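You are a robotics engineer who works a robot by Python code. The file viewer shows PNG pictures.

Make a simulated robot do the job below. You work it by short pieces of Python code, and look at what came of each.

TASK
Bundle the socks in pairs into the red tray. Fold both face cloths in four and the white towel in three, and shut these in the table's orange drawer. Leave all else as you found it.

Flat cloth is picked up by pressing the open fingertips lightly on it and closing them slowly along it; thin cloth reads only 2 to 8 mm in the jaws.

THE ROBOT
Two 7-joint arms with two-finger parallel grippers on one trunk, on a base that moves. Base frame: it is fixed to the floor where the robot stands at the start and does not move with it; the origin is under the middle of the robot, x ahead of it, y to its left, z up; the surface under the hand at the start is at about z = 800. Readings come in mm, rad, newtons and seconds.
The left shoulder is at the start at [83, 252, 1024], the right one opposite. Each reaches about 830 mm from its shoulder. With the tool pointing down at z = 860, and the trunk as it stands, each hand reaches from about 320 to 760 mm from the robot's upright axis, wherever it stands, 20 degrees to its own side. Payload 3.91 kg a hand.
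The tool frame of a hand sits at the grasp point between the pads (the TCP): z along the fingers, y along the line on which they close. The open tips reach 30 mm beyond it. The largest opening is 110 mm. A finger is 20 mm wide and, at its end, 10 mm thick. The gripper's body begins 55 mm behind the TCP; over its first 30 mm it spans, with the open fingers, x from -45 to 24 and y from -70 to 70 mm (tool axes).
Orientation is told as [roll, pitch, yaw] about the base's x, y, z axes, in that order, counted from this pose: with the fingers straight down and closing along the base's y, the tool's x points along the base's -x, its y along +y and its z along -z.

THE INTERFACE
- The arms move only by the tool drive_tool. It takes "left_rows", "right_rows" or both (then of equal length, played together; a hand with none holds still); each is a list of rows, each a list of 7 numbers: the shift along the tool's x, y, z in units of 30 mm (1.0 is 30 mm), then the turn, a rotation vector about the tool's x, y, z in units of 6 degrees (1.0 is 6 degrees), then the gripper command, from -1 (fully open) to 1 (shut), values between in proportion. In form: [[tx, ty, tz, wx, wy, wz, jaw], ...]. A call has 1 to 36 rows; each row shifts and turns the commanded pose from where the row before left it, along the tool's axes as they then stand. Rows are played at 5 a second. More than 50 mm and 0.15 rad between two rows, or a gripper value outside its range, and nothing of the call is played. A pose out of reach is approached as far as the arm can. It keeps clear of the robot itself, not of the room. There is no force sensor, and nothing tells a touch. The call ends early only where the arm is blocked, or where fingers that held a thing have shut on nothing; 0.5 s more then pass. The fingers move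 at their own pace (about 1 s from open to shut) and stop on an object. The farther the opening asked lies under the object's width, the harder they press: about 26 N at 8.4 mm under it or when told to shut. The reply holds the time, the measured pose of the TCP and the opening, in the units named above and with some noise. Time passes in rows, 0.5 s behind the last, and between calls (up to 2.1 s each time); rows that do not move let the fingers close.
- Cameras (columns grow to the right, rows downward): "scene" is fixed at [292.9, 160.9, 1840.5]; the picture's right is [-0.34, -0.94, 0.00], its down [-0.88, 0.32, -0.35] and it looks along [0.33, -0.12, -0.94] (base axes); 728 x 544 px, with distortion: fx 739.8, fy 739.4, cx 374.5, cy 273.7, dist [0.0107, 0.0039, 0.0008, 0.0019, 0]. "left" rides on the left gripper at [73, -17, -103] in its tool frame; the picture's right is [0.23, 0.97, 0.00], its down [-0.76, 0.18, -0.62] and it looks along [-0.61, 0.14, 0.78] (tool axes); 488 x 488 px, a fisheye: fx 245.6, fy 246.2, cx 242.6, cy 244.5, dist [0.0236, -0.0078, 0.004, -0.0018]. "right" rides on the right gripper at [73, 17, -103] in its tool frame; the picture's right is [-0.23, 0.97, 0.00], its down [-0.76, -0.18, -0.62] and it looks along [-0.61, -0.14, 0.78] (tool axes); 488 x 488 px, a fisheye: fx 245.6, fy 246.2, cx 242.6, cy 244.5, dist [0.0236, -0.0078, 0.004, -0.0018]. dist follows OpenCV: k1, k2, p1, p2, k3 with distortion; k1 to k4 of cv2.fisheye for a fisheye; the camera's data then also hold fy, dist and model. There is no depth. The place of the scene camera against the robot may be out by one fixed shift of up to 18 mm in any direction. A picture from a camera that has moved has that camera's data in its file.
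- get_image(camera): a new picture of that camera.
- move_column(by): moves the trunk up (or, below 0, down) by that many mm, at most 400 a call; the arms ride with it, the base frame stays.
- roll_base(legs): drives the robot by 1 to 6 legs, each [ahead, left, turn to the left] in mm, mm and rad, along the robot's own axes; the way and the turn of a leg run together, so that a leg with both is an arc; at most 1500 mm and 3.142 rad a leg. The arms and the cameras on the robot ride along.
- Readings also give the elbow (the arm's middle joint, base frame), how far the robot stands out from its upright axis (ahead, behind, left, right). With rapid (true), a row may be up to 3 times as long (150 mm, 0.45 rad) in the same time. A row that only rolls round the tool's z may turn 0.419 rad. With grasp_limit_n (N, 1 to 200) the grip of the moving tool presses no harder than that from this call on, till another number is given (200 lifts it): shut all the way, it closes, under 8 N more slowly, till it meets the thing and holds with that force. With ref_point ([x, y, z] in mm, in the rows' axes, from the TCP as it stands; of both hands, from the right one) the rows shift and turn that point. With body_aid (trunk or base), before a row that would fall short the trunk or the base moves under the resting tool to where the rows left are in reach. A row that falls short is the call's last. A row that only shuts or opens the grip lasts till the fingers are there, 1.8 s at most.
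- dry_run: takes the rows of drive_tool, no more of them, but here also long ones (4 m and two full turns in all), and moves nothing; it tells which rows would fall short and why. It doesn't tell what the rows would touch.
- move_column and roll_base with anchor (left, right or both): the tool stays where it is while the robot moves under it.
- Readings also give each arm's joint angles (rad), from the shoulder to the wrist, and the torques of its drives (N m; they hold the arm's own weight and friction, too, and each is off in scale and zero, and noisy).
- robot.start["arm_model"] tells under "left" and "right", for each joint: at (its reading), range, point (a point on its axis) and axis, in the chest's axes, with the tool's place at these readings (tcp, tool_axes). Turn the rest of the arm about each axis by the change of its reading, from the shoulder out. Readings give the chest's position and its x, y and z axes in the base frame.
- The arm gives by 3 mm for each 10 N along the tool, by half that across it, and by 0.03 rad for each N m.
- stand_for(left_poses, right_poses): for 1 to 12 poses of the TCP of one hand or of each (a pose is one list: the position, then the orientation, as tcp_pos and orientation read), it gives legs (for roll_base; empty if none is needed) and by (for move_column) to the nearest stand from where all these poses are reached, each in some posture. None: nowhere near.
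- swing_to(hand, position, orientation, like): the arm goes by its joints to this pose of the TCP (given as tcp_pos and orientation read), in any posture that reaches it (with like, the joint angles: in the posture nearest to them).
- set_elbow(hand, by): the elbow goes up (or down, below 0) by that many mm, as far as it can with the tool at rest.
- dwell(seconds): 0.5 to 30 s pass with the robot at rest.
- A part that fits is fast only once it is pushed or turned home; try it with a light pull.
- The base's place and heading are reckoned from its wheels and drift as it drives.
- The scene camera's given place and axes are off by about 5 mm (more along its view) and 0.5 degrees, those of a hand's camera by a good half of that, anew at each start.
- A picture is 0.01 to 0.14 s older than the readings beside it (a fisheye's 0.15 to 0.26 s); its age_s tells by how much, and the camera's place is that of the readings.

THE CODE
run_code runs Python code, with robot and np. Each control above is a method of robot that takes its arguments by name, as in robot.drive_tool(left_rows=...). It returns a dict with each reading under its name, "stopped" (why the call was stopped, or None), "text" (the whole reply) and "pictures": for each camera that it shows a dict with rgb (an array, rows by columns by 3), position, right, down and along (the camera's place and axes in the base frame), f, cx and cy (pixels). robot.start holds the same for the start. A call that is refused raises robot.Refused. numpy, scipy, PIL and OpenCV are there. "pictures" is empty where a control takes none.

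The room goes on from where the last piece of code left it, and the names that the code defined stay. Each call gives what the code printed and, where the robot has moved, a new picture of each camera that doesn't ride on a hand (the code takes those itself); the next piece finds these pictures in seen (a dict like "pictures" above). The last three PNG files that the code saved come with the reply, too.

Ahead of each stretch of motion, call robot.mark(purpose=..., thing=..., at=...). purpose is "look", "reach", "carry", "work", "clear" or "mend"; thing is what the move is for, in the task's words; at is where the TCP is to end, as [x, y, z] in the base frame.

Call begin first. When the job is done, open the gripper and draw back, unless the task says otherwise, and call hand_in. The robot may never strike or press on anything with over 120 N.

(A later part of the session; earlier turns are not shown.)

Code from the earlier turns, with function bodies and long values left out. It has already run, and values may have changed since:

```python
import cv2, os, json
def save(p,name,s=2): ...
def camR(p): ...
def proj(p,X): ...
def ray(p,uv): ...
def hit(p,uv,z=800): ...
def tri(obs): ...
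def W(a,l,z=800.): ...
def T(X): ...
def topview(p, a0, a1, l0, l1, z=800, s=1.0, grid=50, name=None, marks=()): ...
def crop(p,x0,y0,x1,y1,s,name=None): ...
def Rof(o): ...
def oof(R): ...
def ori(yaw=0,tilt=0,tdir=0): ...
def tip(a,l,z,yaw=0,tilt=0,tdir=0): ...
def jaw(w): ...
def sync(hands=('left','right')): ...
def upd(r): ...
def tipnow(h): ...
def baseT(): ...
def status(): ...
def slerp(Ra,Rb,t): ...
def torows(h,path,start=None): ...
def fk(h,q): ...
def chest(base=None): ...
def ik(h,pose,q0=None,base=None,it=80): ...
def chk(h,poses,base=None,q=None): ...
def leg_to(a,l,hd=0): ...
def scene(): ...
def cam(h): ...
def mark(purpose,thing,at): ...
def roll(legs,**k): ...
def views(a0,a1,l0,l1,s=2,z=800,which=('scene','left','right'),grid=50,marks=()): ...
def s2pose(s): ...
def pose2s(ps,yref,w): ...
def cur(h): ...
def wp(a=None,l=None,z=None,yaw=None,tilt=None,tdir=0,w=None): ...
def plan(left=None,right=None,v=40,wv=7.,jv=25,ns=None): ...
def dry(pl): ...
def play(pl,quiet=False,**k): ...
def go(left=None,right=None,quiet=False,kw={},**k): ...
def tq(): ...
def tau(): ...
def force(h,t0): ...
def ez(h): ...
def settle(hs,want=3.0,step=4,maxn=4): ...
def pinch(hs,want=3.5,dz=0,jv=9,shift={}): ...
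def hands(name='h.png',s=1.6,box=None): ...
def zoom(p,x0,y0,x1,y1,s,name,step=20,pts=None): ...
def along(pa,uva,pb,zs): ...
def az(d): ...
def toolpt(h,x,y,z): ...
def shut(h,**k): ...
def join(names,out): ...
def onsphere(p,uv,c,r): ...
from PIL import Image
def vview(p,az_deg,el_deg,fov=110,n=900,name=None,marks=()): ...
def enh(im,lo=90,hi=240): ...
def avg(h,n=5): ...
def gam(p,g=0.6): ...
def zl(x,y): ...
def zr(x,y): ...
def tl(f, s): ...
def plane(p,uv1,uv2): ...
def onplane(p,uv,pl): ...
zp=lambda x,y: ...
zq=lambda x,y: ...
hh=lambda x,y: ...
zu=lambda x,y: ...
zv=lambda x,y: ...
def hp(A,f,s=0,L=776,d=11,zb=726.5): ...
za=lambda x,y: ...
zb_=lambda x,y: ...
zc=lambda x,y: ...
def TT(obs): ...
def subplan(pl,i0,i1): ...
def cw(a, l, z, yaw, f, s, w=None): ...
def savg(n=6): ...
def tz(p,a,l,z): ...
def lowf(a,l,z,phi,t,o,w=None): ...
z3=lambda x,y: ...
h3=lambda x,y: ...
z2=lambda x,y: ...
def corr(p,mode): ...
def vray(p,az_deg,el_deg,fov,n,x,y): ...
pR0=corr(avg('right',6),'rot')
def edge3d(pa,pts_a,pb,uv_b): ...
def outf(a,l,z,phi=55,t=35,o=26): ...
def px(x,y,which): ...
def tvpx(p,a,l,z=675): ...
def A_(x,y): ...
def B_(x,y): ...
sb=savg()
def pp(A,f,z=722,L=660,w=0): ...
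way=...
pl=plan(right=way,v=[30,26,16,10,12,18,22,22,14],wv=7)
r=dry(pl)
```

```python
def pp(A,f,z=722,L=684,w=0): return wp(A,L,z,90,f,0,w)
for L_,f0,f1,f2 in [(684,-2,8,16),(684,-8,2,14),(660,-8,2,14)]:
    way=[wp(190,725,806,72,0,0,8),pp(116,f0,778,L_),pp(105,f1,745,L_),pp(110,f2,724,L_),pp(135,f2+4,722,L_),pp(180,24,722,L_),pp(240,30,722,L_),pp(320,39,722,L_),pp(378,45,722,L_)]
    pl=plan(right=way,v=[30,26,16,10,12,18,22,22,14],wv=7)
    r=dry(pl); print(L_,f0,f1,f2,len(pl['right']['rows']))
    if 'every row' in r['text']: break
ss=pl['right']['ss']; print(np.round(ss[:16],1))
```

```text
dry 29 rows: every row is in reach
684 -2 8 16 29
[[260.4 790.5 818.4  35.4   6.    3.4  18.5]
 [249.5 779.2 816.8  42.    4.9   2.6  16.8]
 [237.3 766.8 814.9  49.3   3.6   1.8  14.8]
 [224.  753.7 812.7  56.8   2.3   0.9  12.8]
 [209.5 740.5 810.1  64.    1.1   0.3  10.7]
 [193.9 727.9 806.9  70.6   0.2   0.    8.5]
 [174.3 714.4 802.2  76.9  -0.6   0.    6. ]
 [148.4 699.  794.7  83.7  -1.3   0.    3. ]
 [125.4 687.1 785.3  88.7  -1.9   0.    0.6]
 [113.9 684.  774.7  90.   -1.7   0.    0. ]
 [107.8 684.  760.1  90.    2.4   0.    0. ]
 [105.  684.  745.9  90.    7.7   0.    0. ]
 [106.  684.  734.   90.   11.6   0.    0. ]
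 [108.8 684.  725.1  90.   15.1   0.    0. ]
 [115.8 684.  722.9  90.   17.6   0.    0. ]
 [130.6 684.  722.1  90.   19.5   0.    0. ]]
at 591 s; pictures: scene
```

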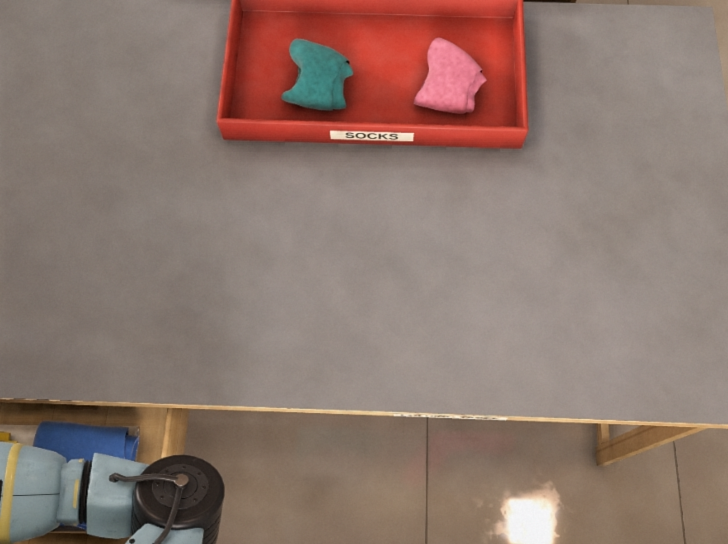

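```python
n=len(pl['right']['rows'])
mark('reach','orange drawer',W(101,684,754))
play(subplan(pl,0,14))
t0=tau()
mark('work','orange drawer',W(374,684,743))
play(subplan(pl,14,n))
print('force',force('right',t0))
ps=hands('h.png',1.6,(0,0,488,488))
```

```text
t 594.5 stopped: None base [-84.8 771.9  -0.2] chest z 1177.9
  left tip [ 254.2 1107.8  876.1] err [0.1 0.5 0. ] 0.1deg open 45.9 q [2.15, 1.62, -2.06, 2.31, -1.59, 1.0, -2.32]
  right tip [109.3 683.6 724.7] err [ 0.5 -0.4 -0.4] 0.1deg open 0.0 q [1.2, 0.44, -1.99, 2.38, 0.32, -1.76, 0.46]
t 598.0 stopped: None base [-84.8 771.9  -0.2] chest z 1178.6
  left tip [ 254.  1107.4  876.6] err [-0.1  0.1  0.5] 0.1deg open 45.9 q [2.15, 1.62, -2.07, 2.31, -1.59, 1.0, -2.32]
  right tip [372.6 681.  717. ] err [-5.1 -2.9 -4.7] 0.9deg open 0.0 q [1.44, 0.45, -1.97, 1.91, 0.08, -1.4, 0.34]
force [-19.3  -7.1  -6.8]
at 598 s; pictures: scene, h.png
```

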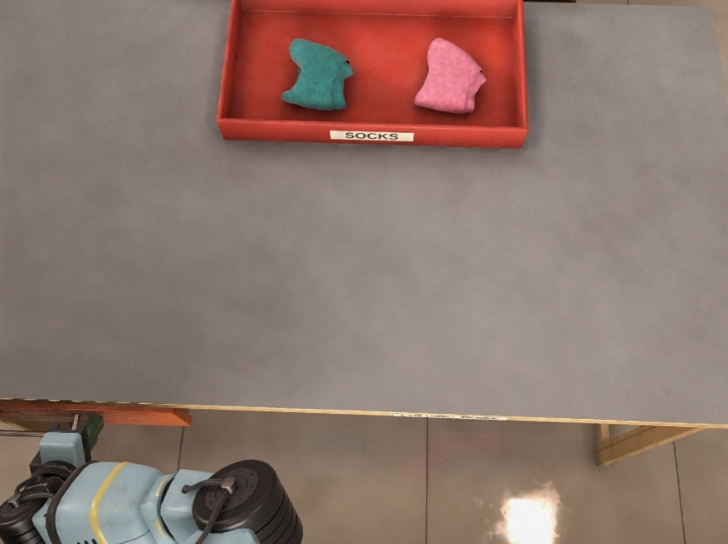

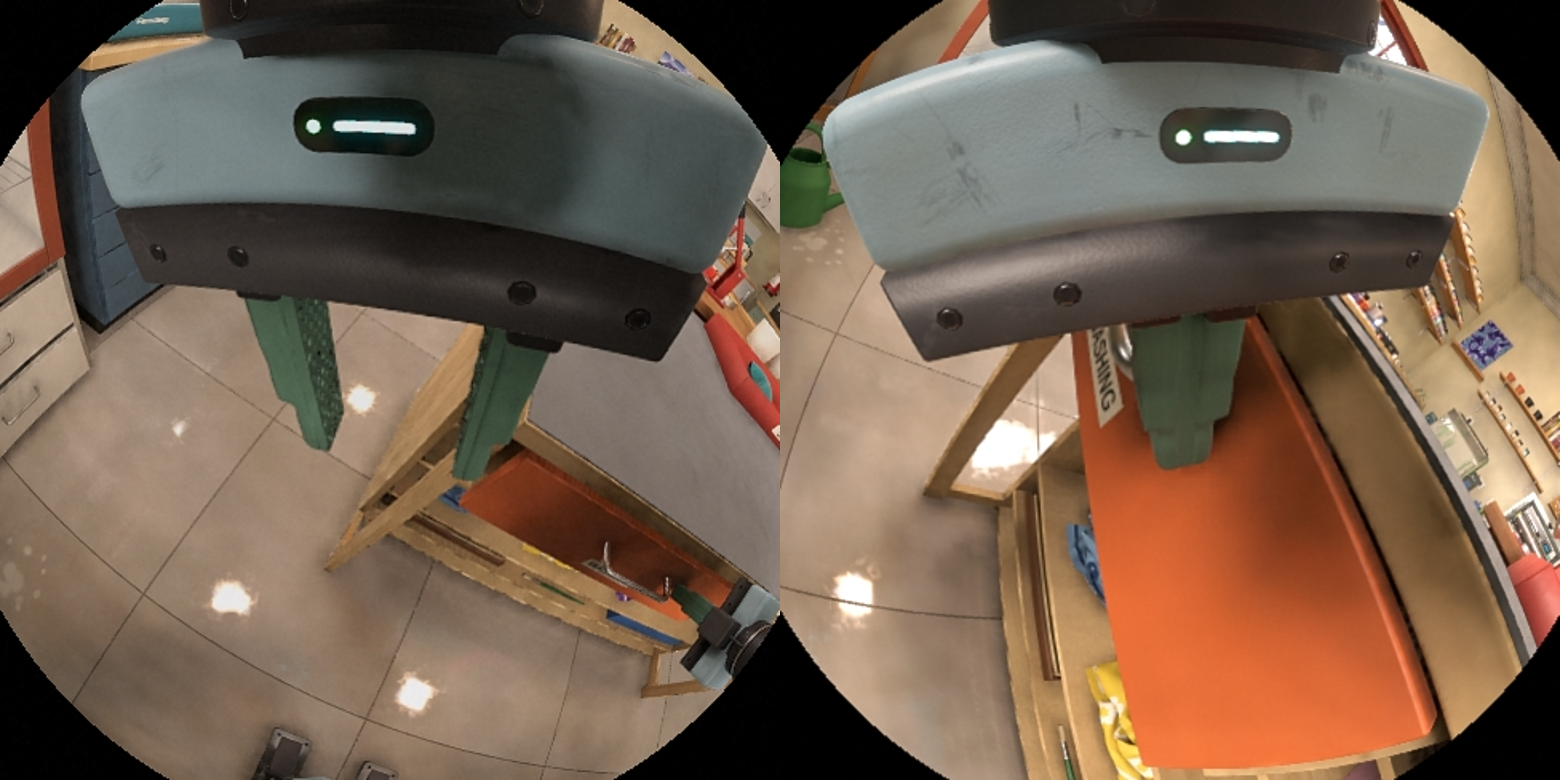

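```python
go(right=[pp(392,45,722,684),pp(401,45,722,684)],v=[6,4])
print('force',force('right',t0))
ps=hands('h.png',1.6,(0,0,488,488))
sf=savg(); zoom(gam(sf,0.8),0,380,330,544,4,'c.png',10)
```

```text
t 599.1 stopped: None base [-84.8 771.9  -0.2] chest z 1178.7
  left tip [ 253.7 1107.1  876.3] err [-0.4 -0.3  0.2] 0.1deg open 45.9 q [2.14, 1.62, -2.07, 2.31, -1.59, 1.0, -2.32]
  right tip [393.8 680.8 717.1] err [-6.9 -3.1 -4.5] 1.0deg open 0.0 q [1.46, 0.45, -1.94, 1.86, 0.11, -1.35, 0.31]
force [-26.5  -9.6  -2.2]
at 599 s; pictures: scene, h.png, c.png
```

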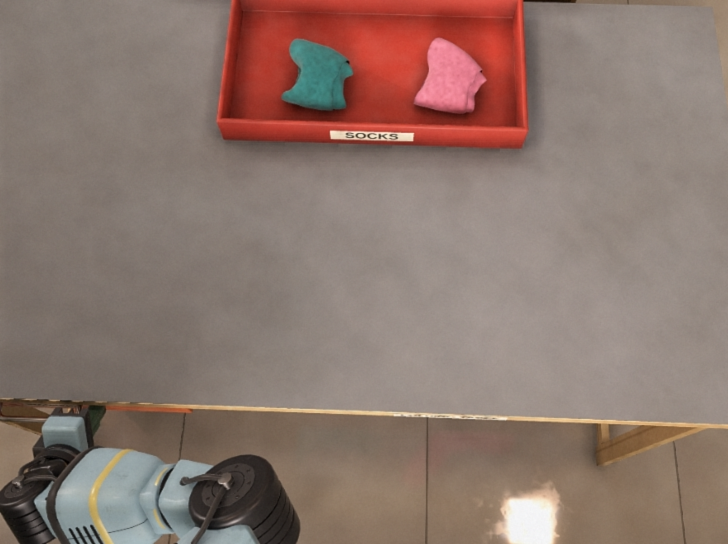

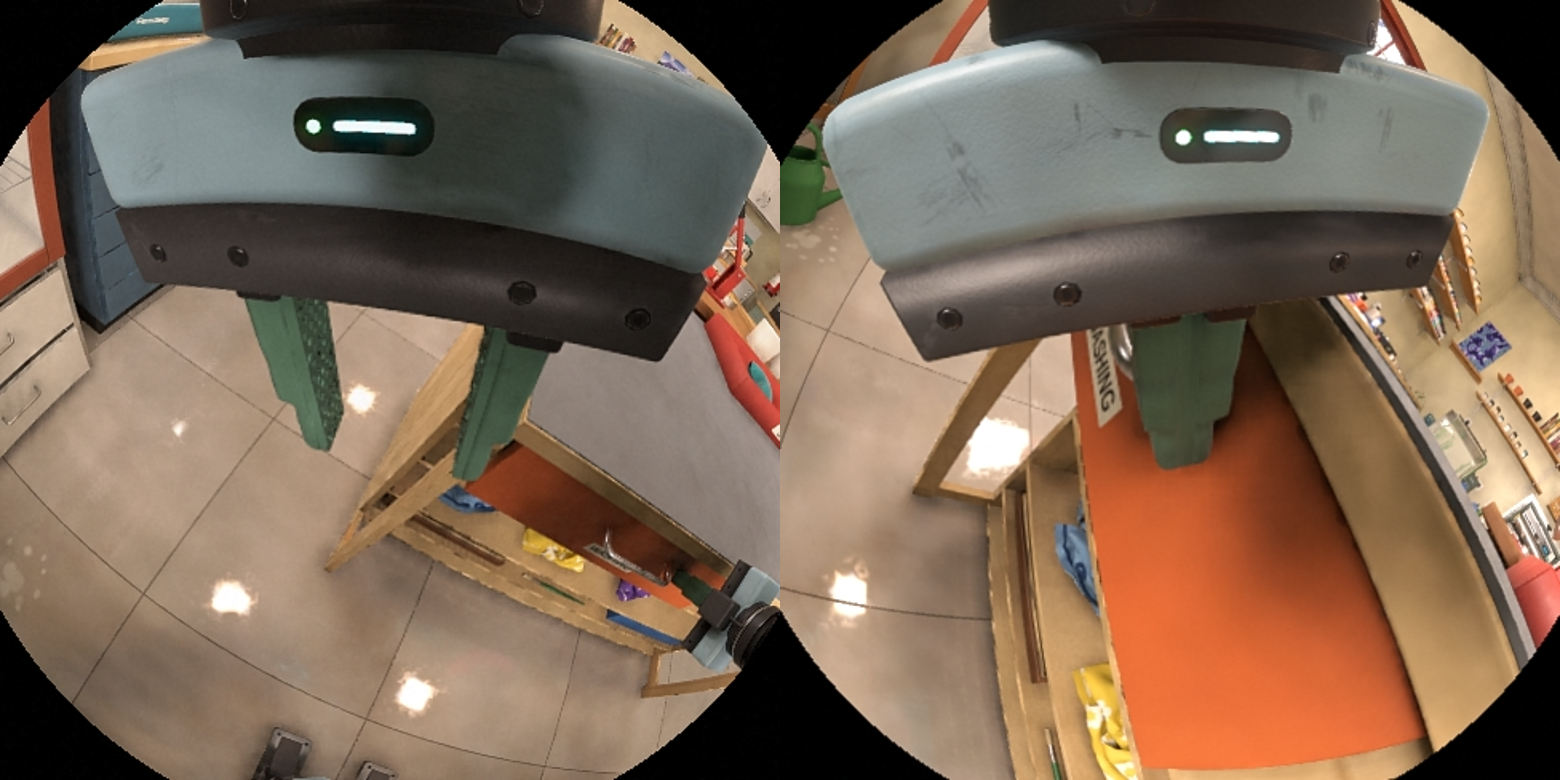

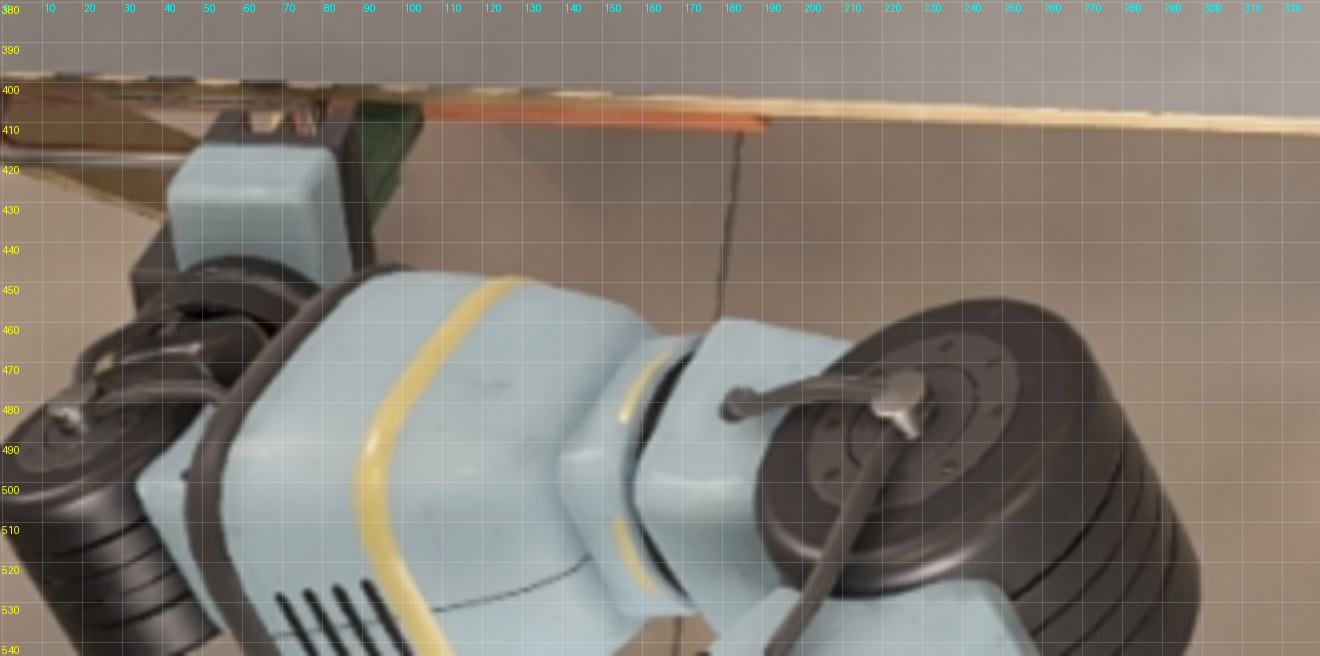

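```python
s0=robot.start['pictures']['scene']
zoom(gam(s0,0.8),0,390,220,435,7,'a.png',10); zoom(gam(sf,0.8),0,390,220,435,7,'b.png',10)
a=Image.open('a.png').copy(); b=Image.open('b.png').copy(); im=Image.new('RGB',(a.width,a.height*2)); im.paste(a,(0,0)); im.paste(b,(0,a.height)); os.remove('a.png'); os.remove('b.png'); im.save('c.png')
for nm,p in (('start',s0),('now',sf)):
    print(nm,'handle',p['rgb'][412:425,20:40].astype(float).mean((1,2)).round())
    c=p['rgb'][404:417,140:170].astype(float).mean(1); print(nm,'orange',(c[:,0]-c[:,1]).round())
```

```text
start handle [ 88.  90.  89.  89.  87.  89. 122. 132. 142. 118.  89.  84.  83.]
start orange [-10. -10. -11. -12. -12. -12. -12. -12. -12. -13. -13. -13. -13.]
now handle [ 58.  58.  58.  57.  47.  56.  99. 104.  96.  76.  58.  55.  55.]
now orange [29. 36. 45. 59. 71. 74. 67. 50. 31. 20. 16. 15. 15.]
at 599 s; pictures: c.png
```

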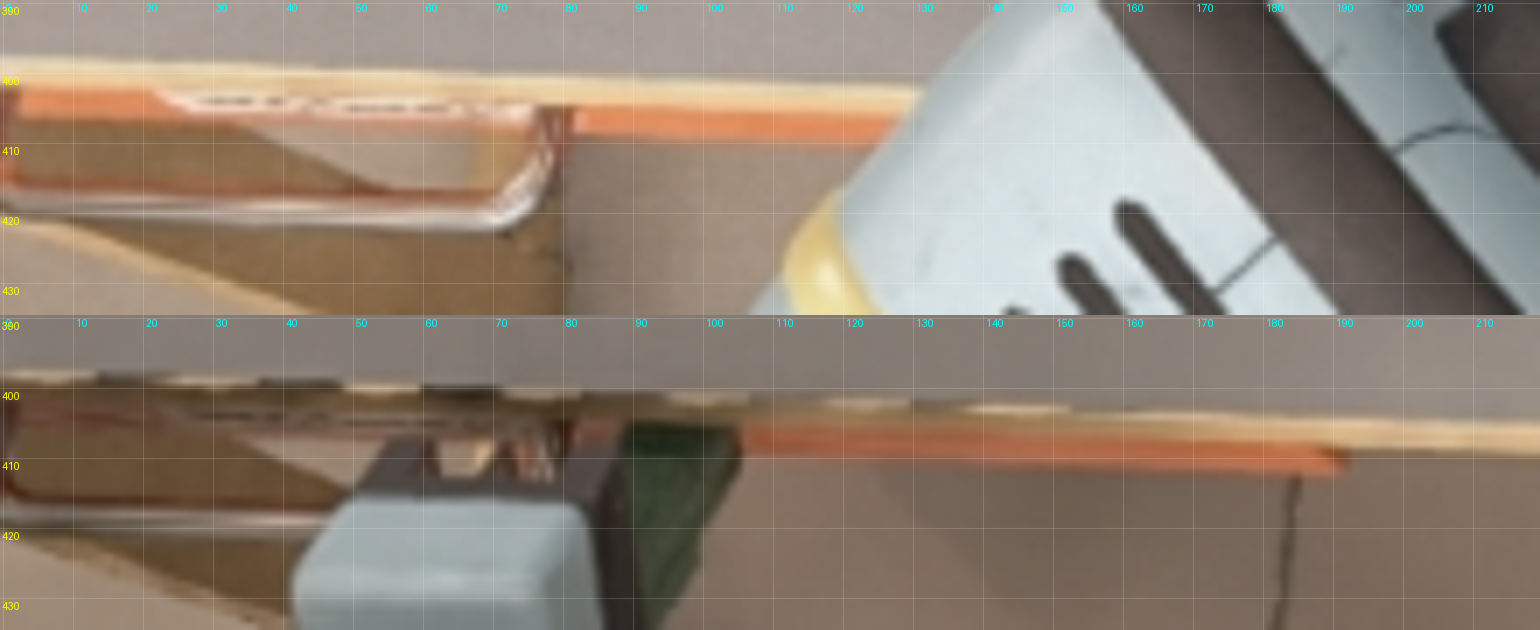

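```python
pl=plan(right=[pp(372,44,724,682),wp(320,650,750,84,34,0,25),wp(275,570,840,60,14,0,80)],v=[14,26,34],wv=7)
r=dry(pl)
if 'every row' in r['text']:
    mark('clear','orange drawer',W(268,570,869))
    play(pl)
    sg=savg(); Image.fromarray(sg['rgb']).resize((1092,816)).save('b.png'); Image.fromarray(s0['rgb']).resize((1092,816)).save('a.png'); join(['a.png','b.png'],'s.png')
    print('handle',sg['rgb'][412:425,20:40].astype(float).mean((1,2)).round())
    ps=hands('h.png',1.6,(0,0,488,488))
    zoom(gam(sg,0.8),200,0,540,160,4,'c.png',20)
```

```text
dry 9 rows: every row is in reach
t 601.6 stopped: None base [-84.8 771.9  -0.2] chest z 1177.7
  left tip [ 254.2 1107.9  875.7] err [ 0.1  0.6 -0.4] 0.0deg open 45.9 q [2.15, 1.62, -2.06, 2.32, -1.59, 1.01, -2.32]
  right tip [274.5 570.6 839.8] err [-0.5  0.4 -0.2] 0.3deg open 80.5 q [1.59, 0.96, -1.62, 2.43, 0.9, -1.48, 0.47]
handle [ 56.  57.  57.  56.  49.  58.  99. 105.  96.  76.  57.  56.  55.]
at 602 s; pictures: scene, h.png, c.png
```

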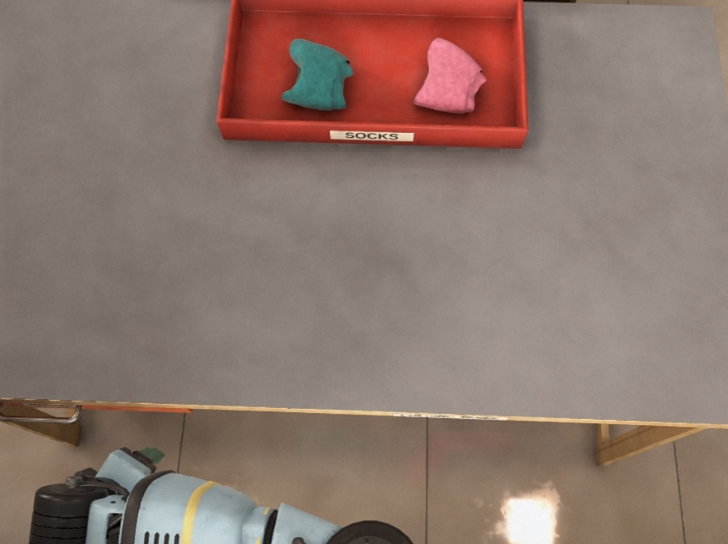

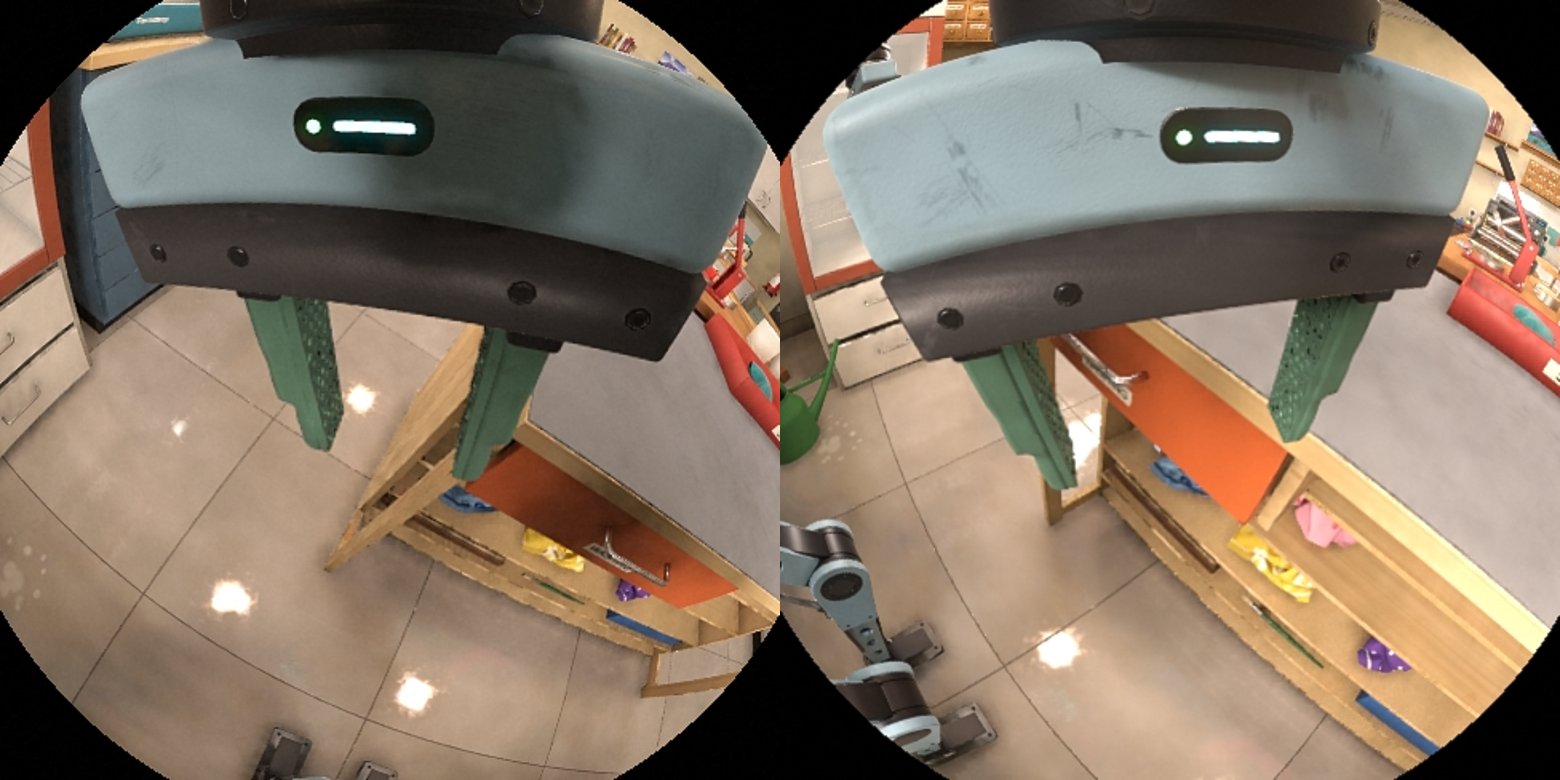

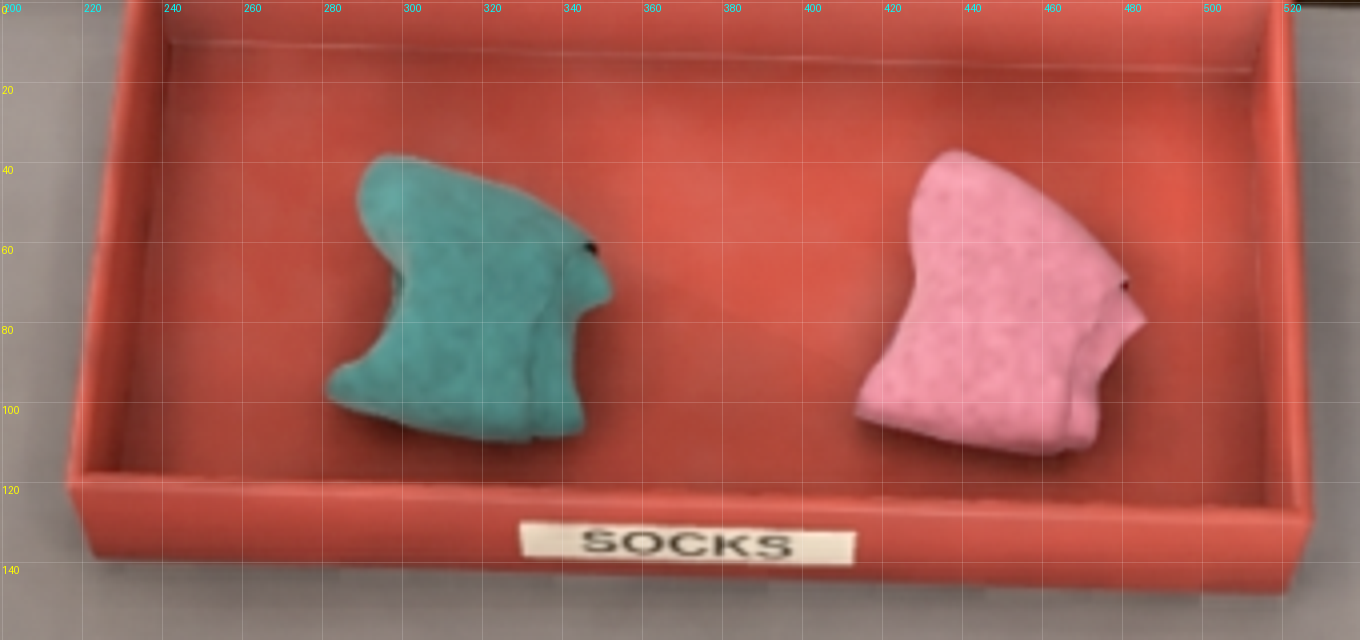

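```python
Image.fromarray(sg['rgb']).resize((946,707)).save('b.png'); Image.fromarray(s0['rgb']).resize((946,707)).save('a.png'); join(['a.png','b.png'],'s.png')
```

```text
at 602 s; pictures: s.png
```

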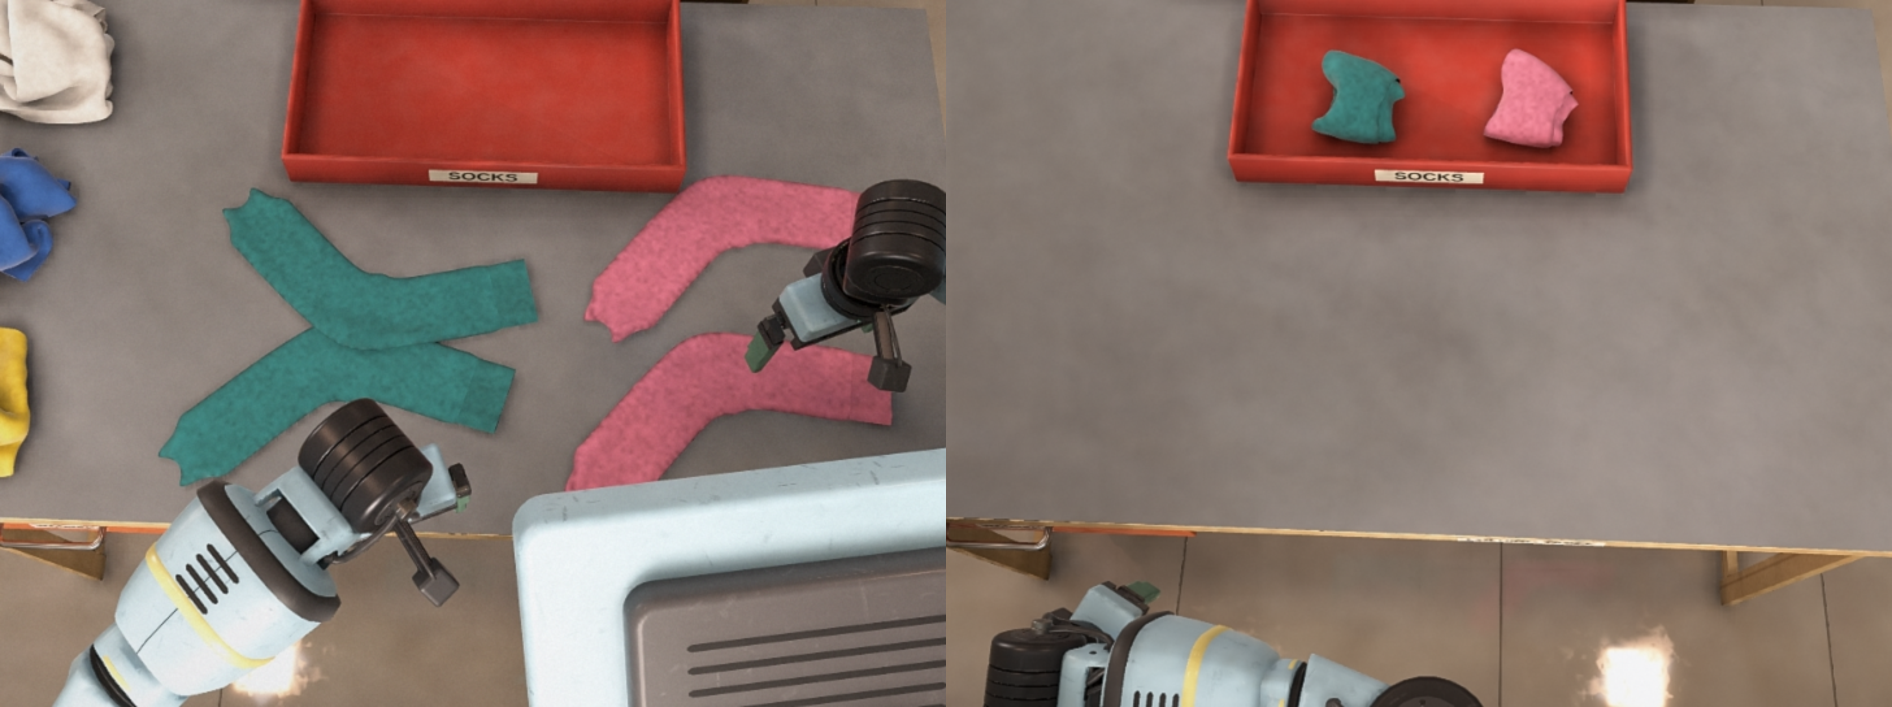

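Request:
hand_in()

```text
Handed in.
```

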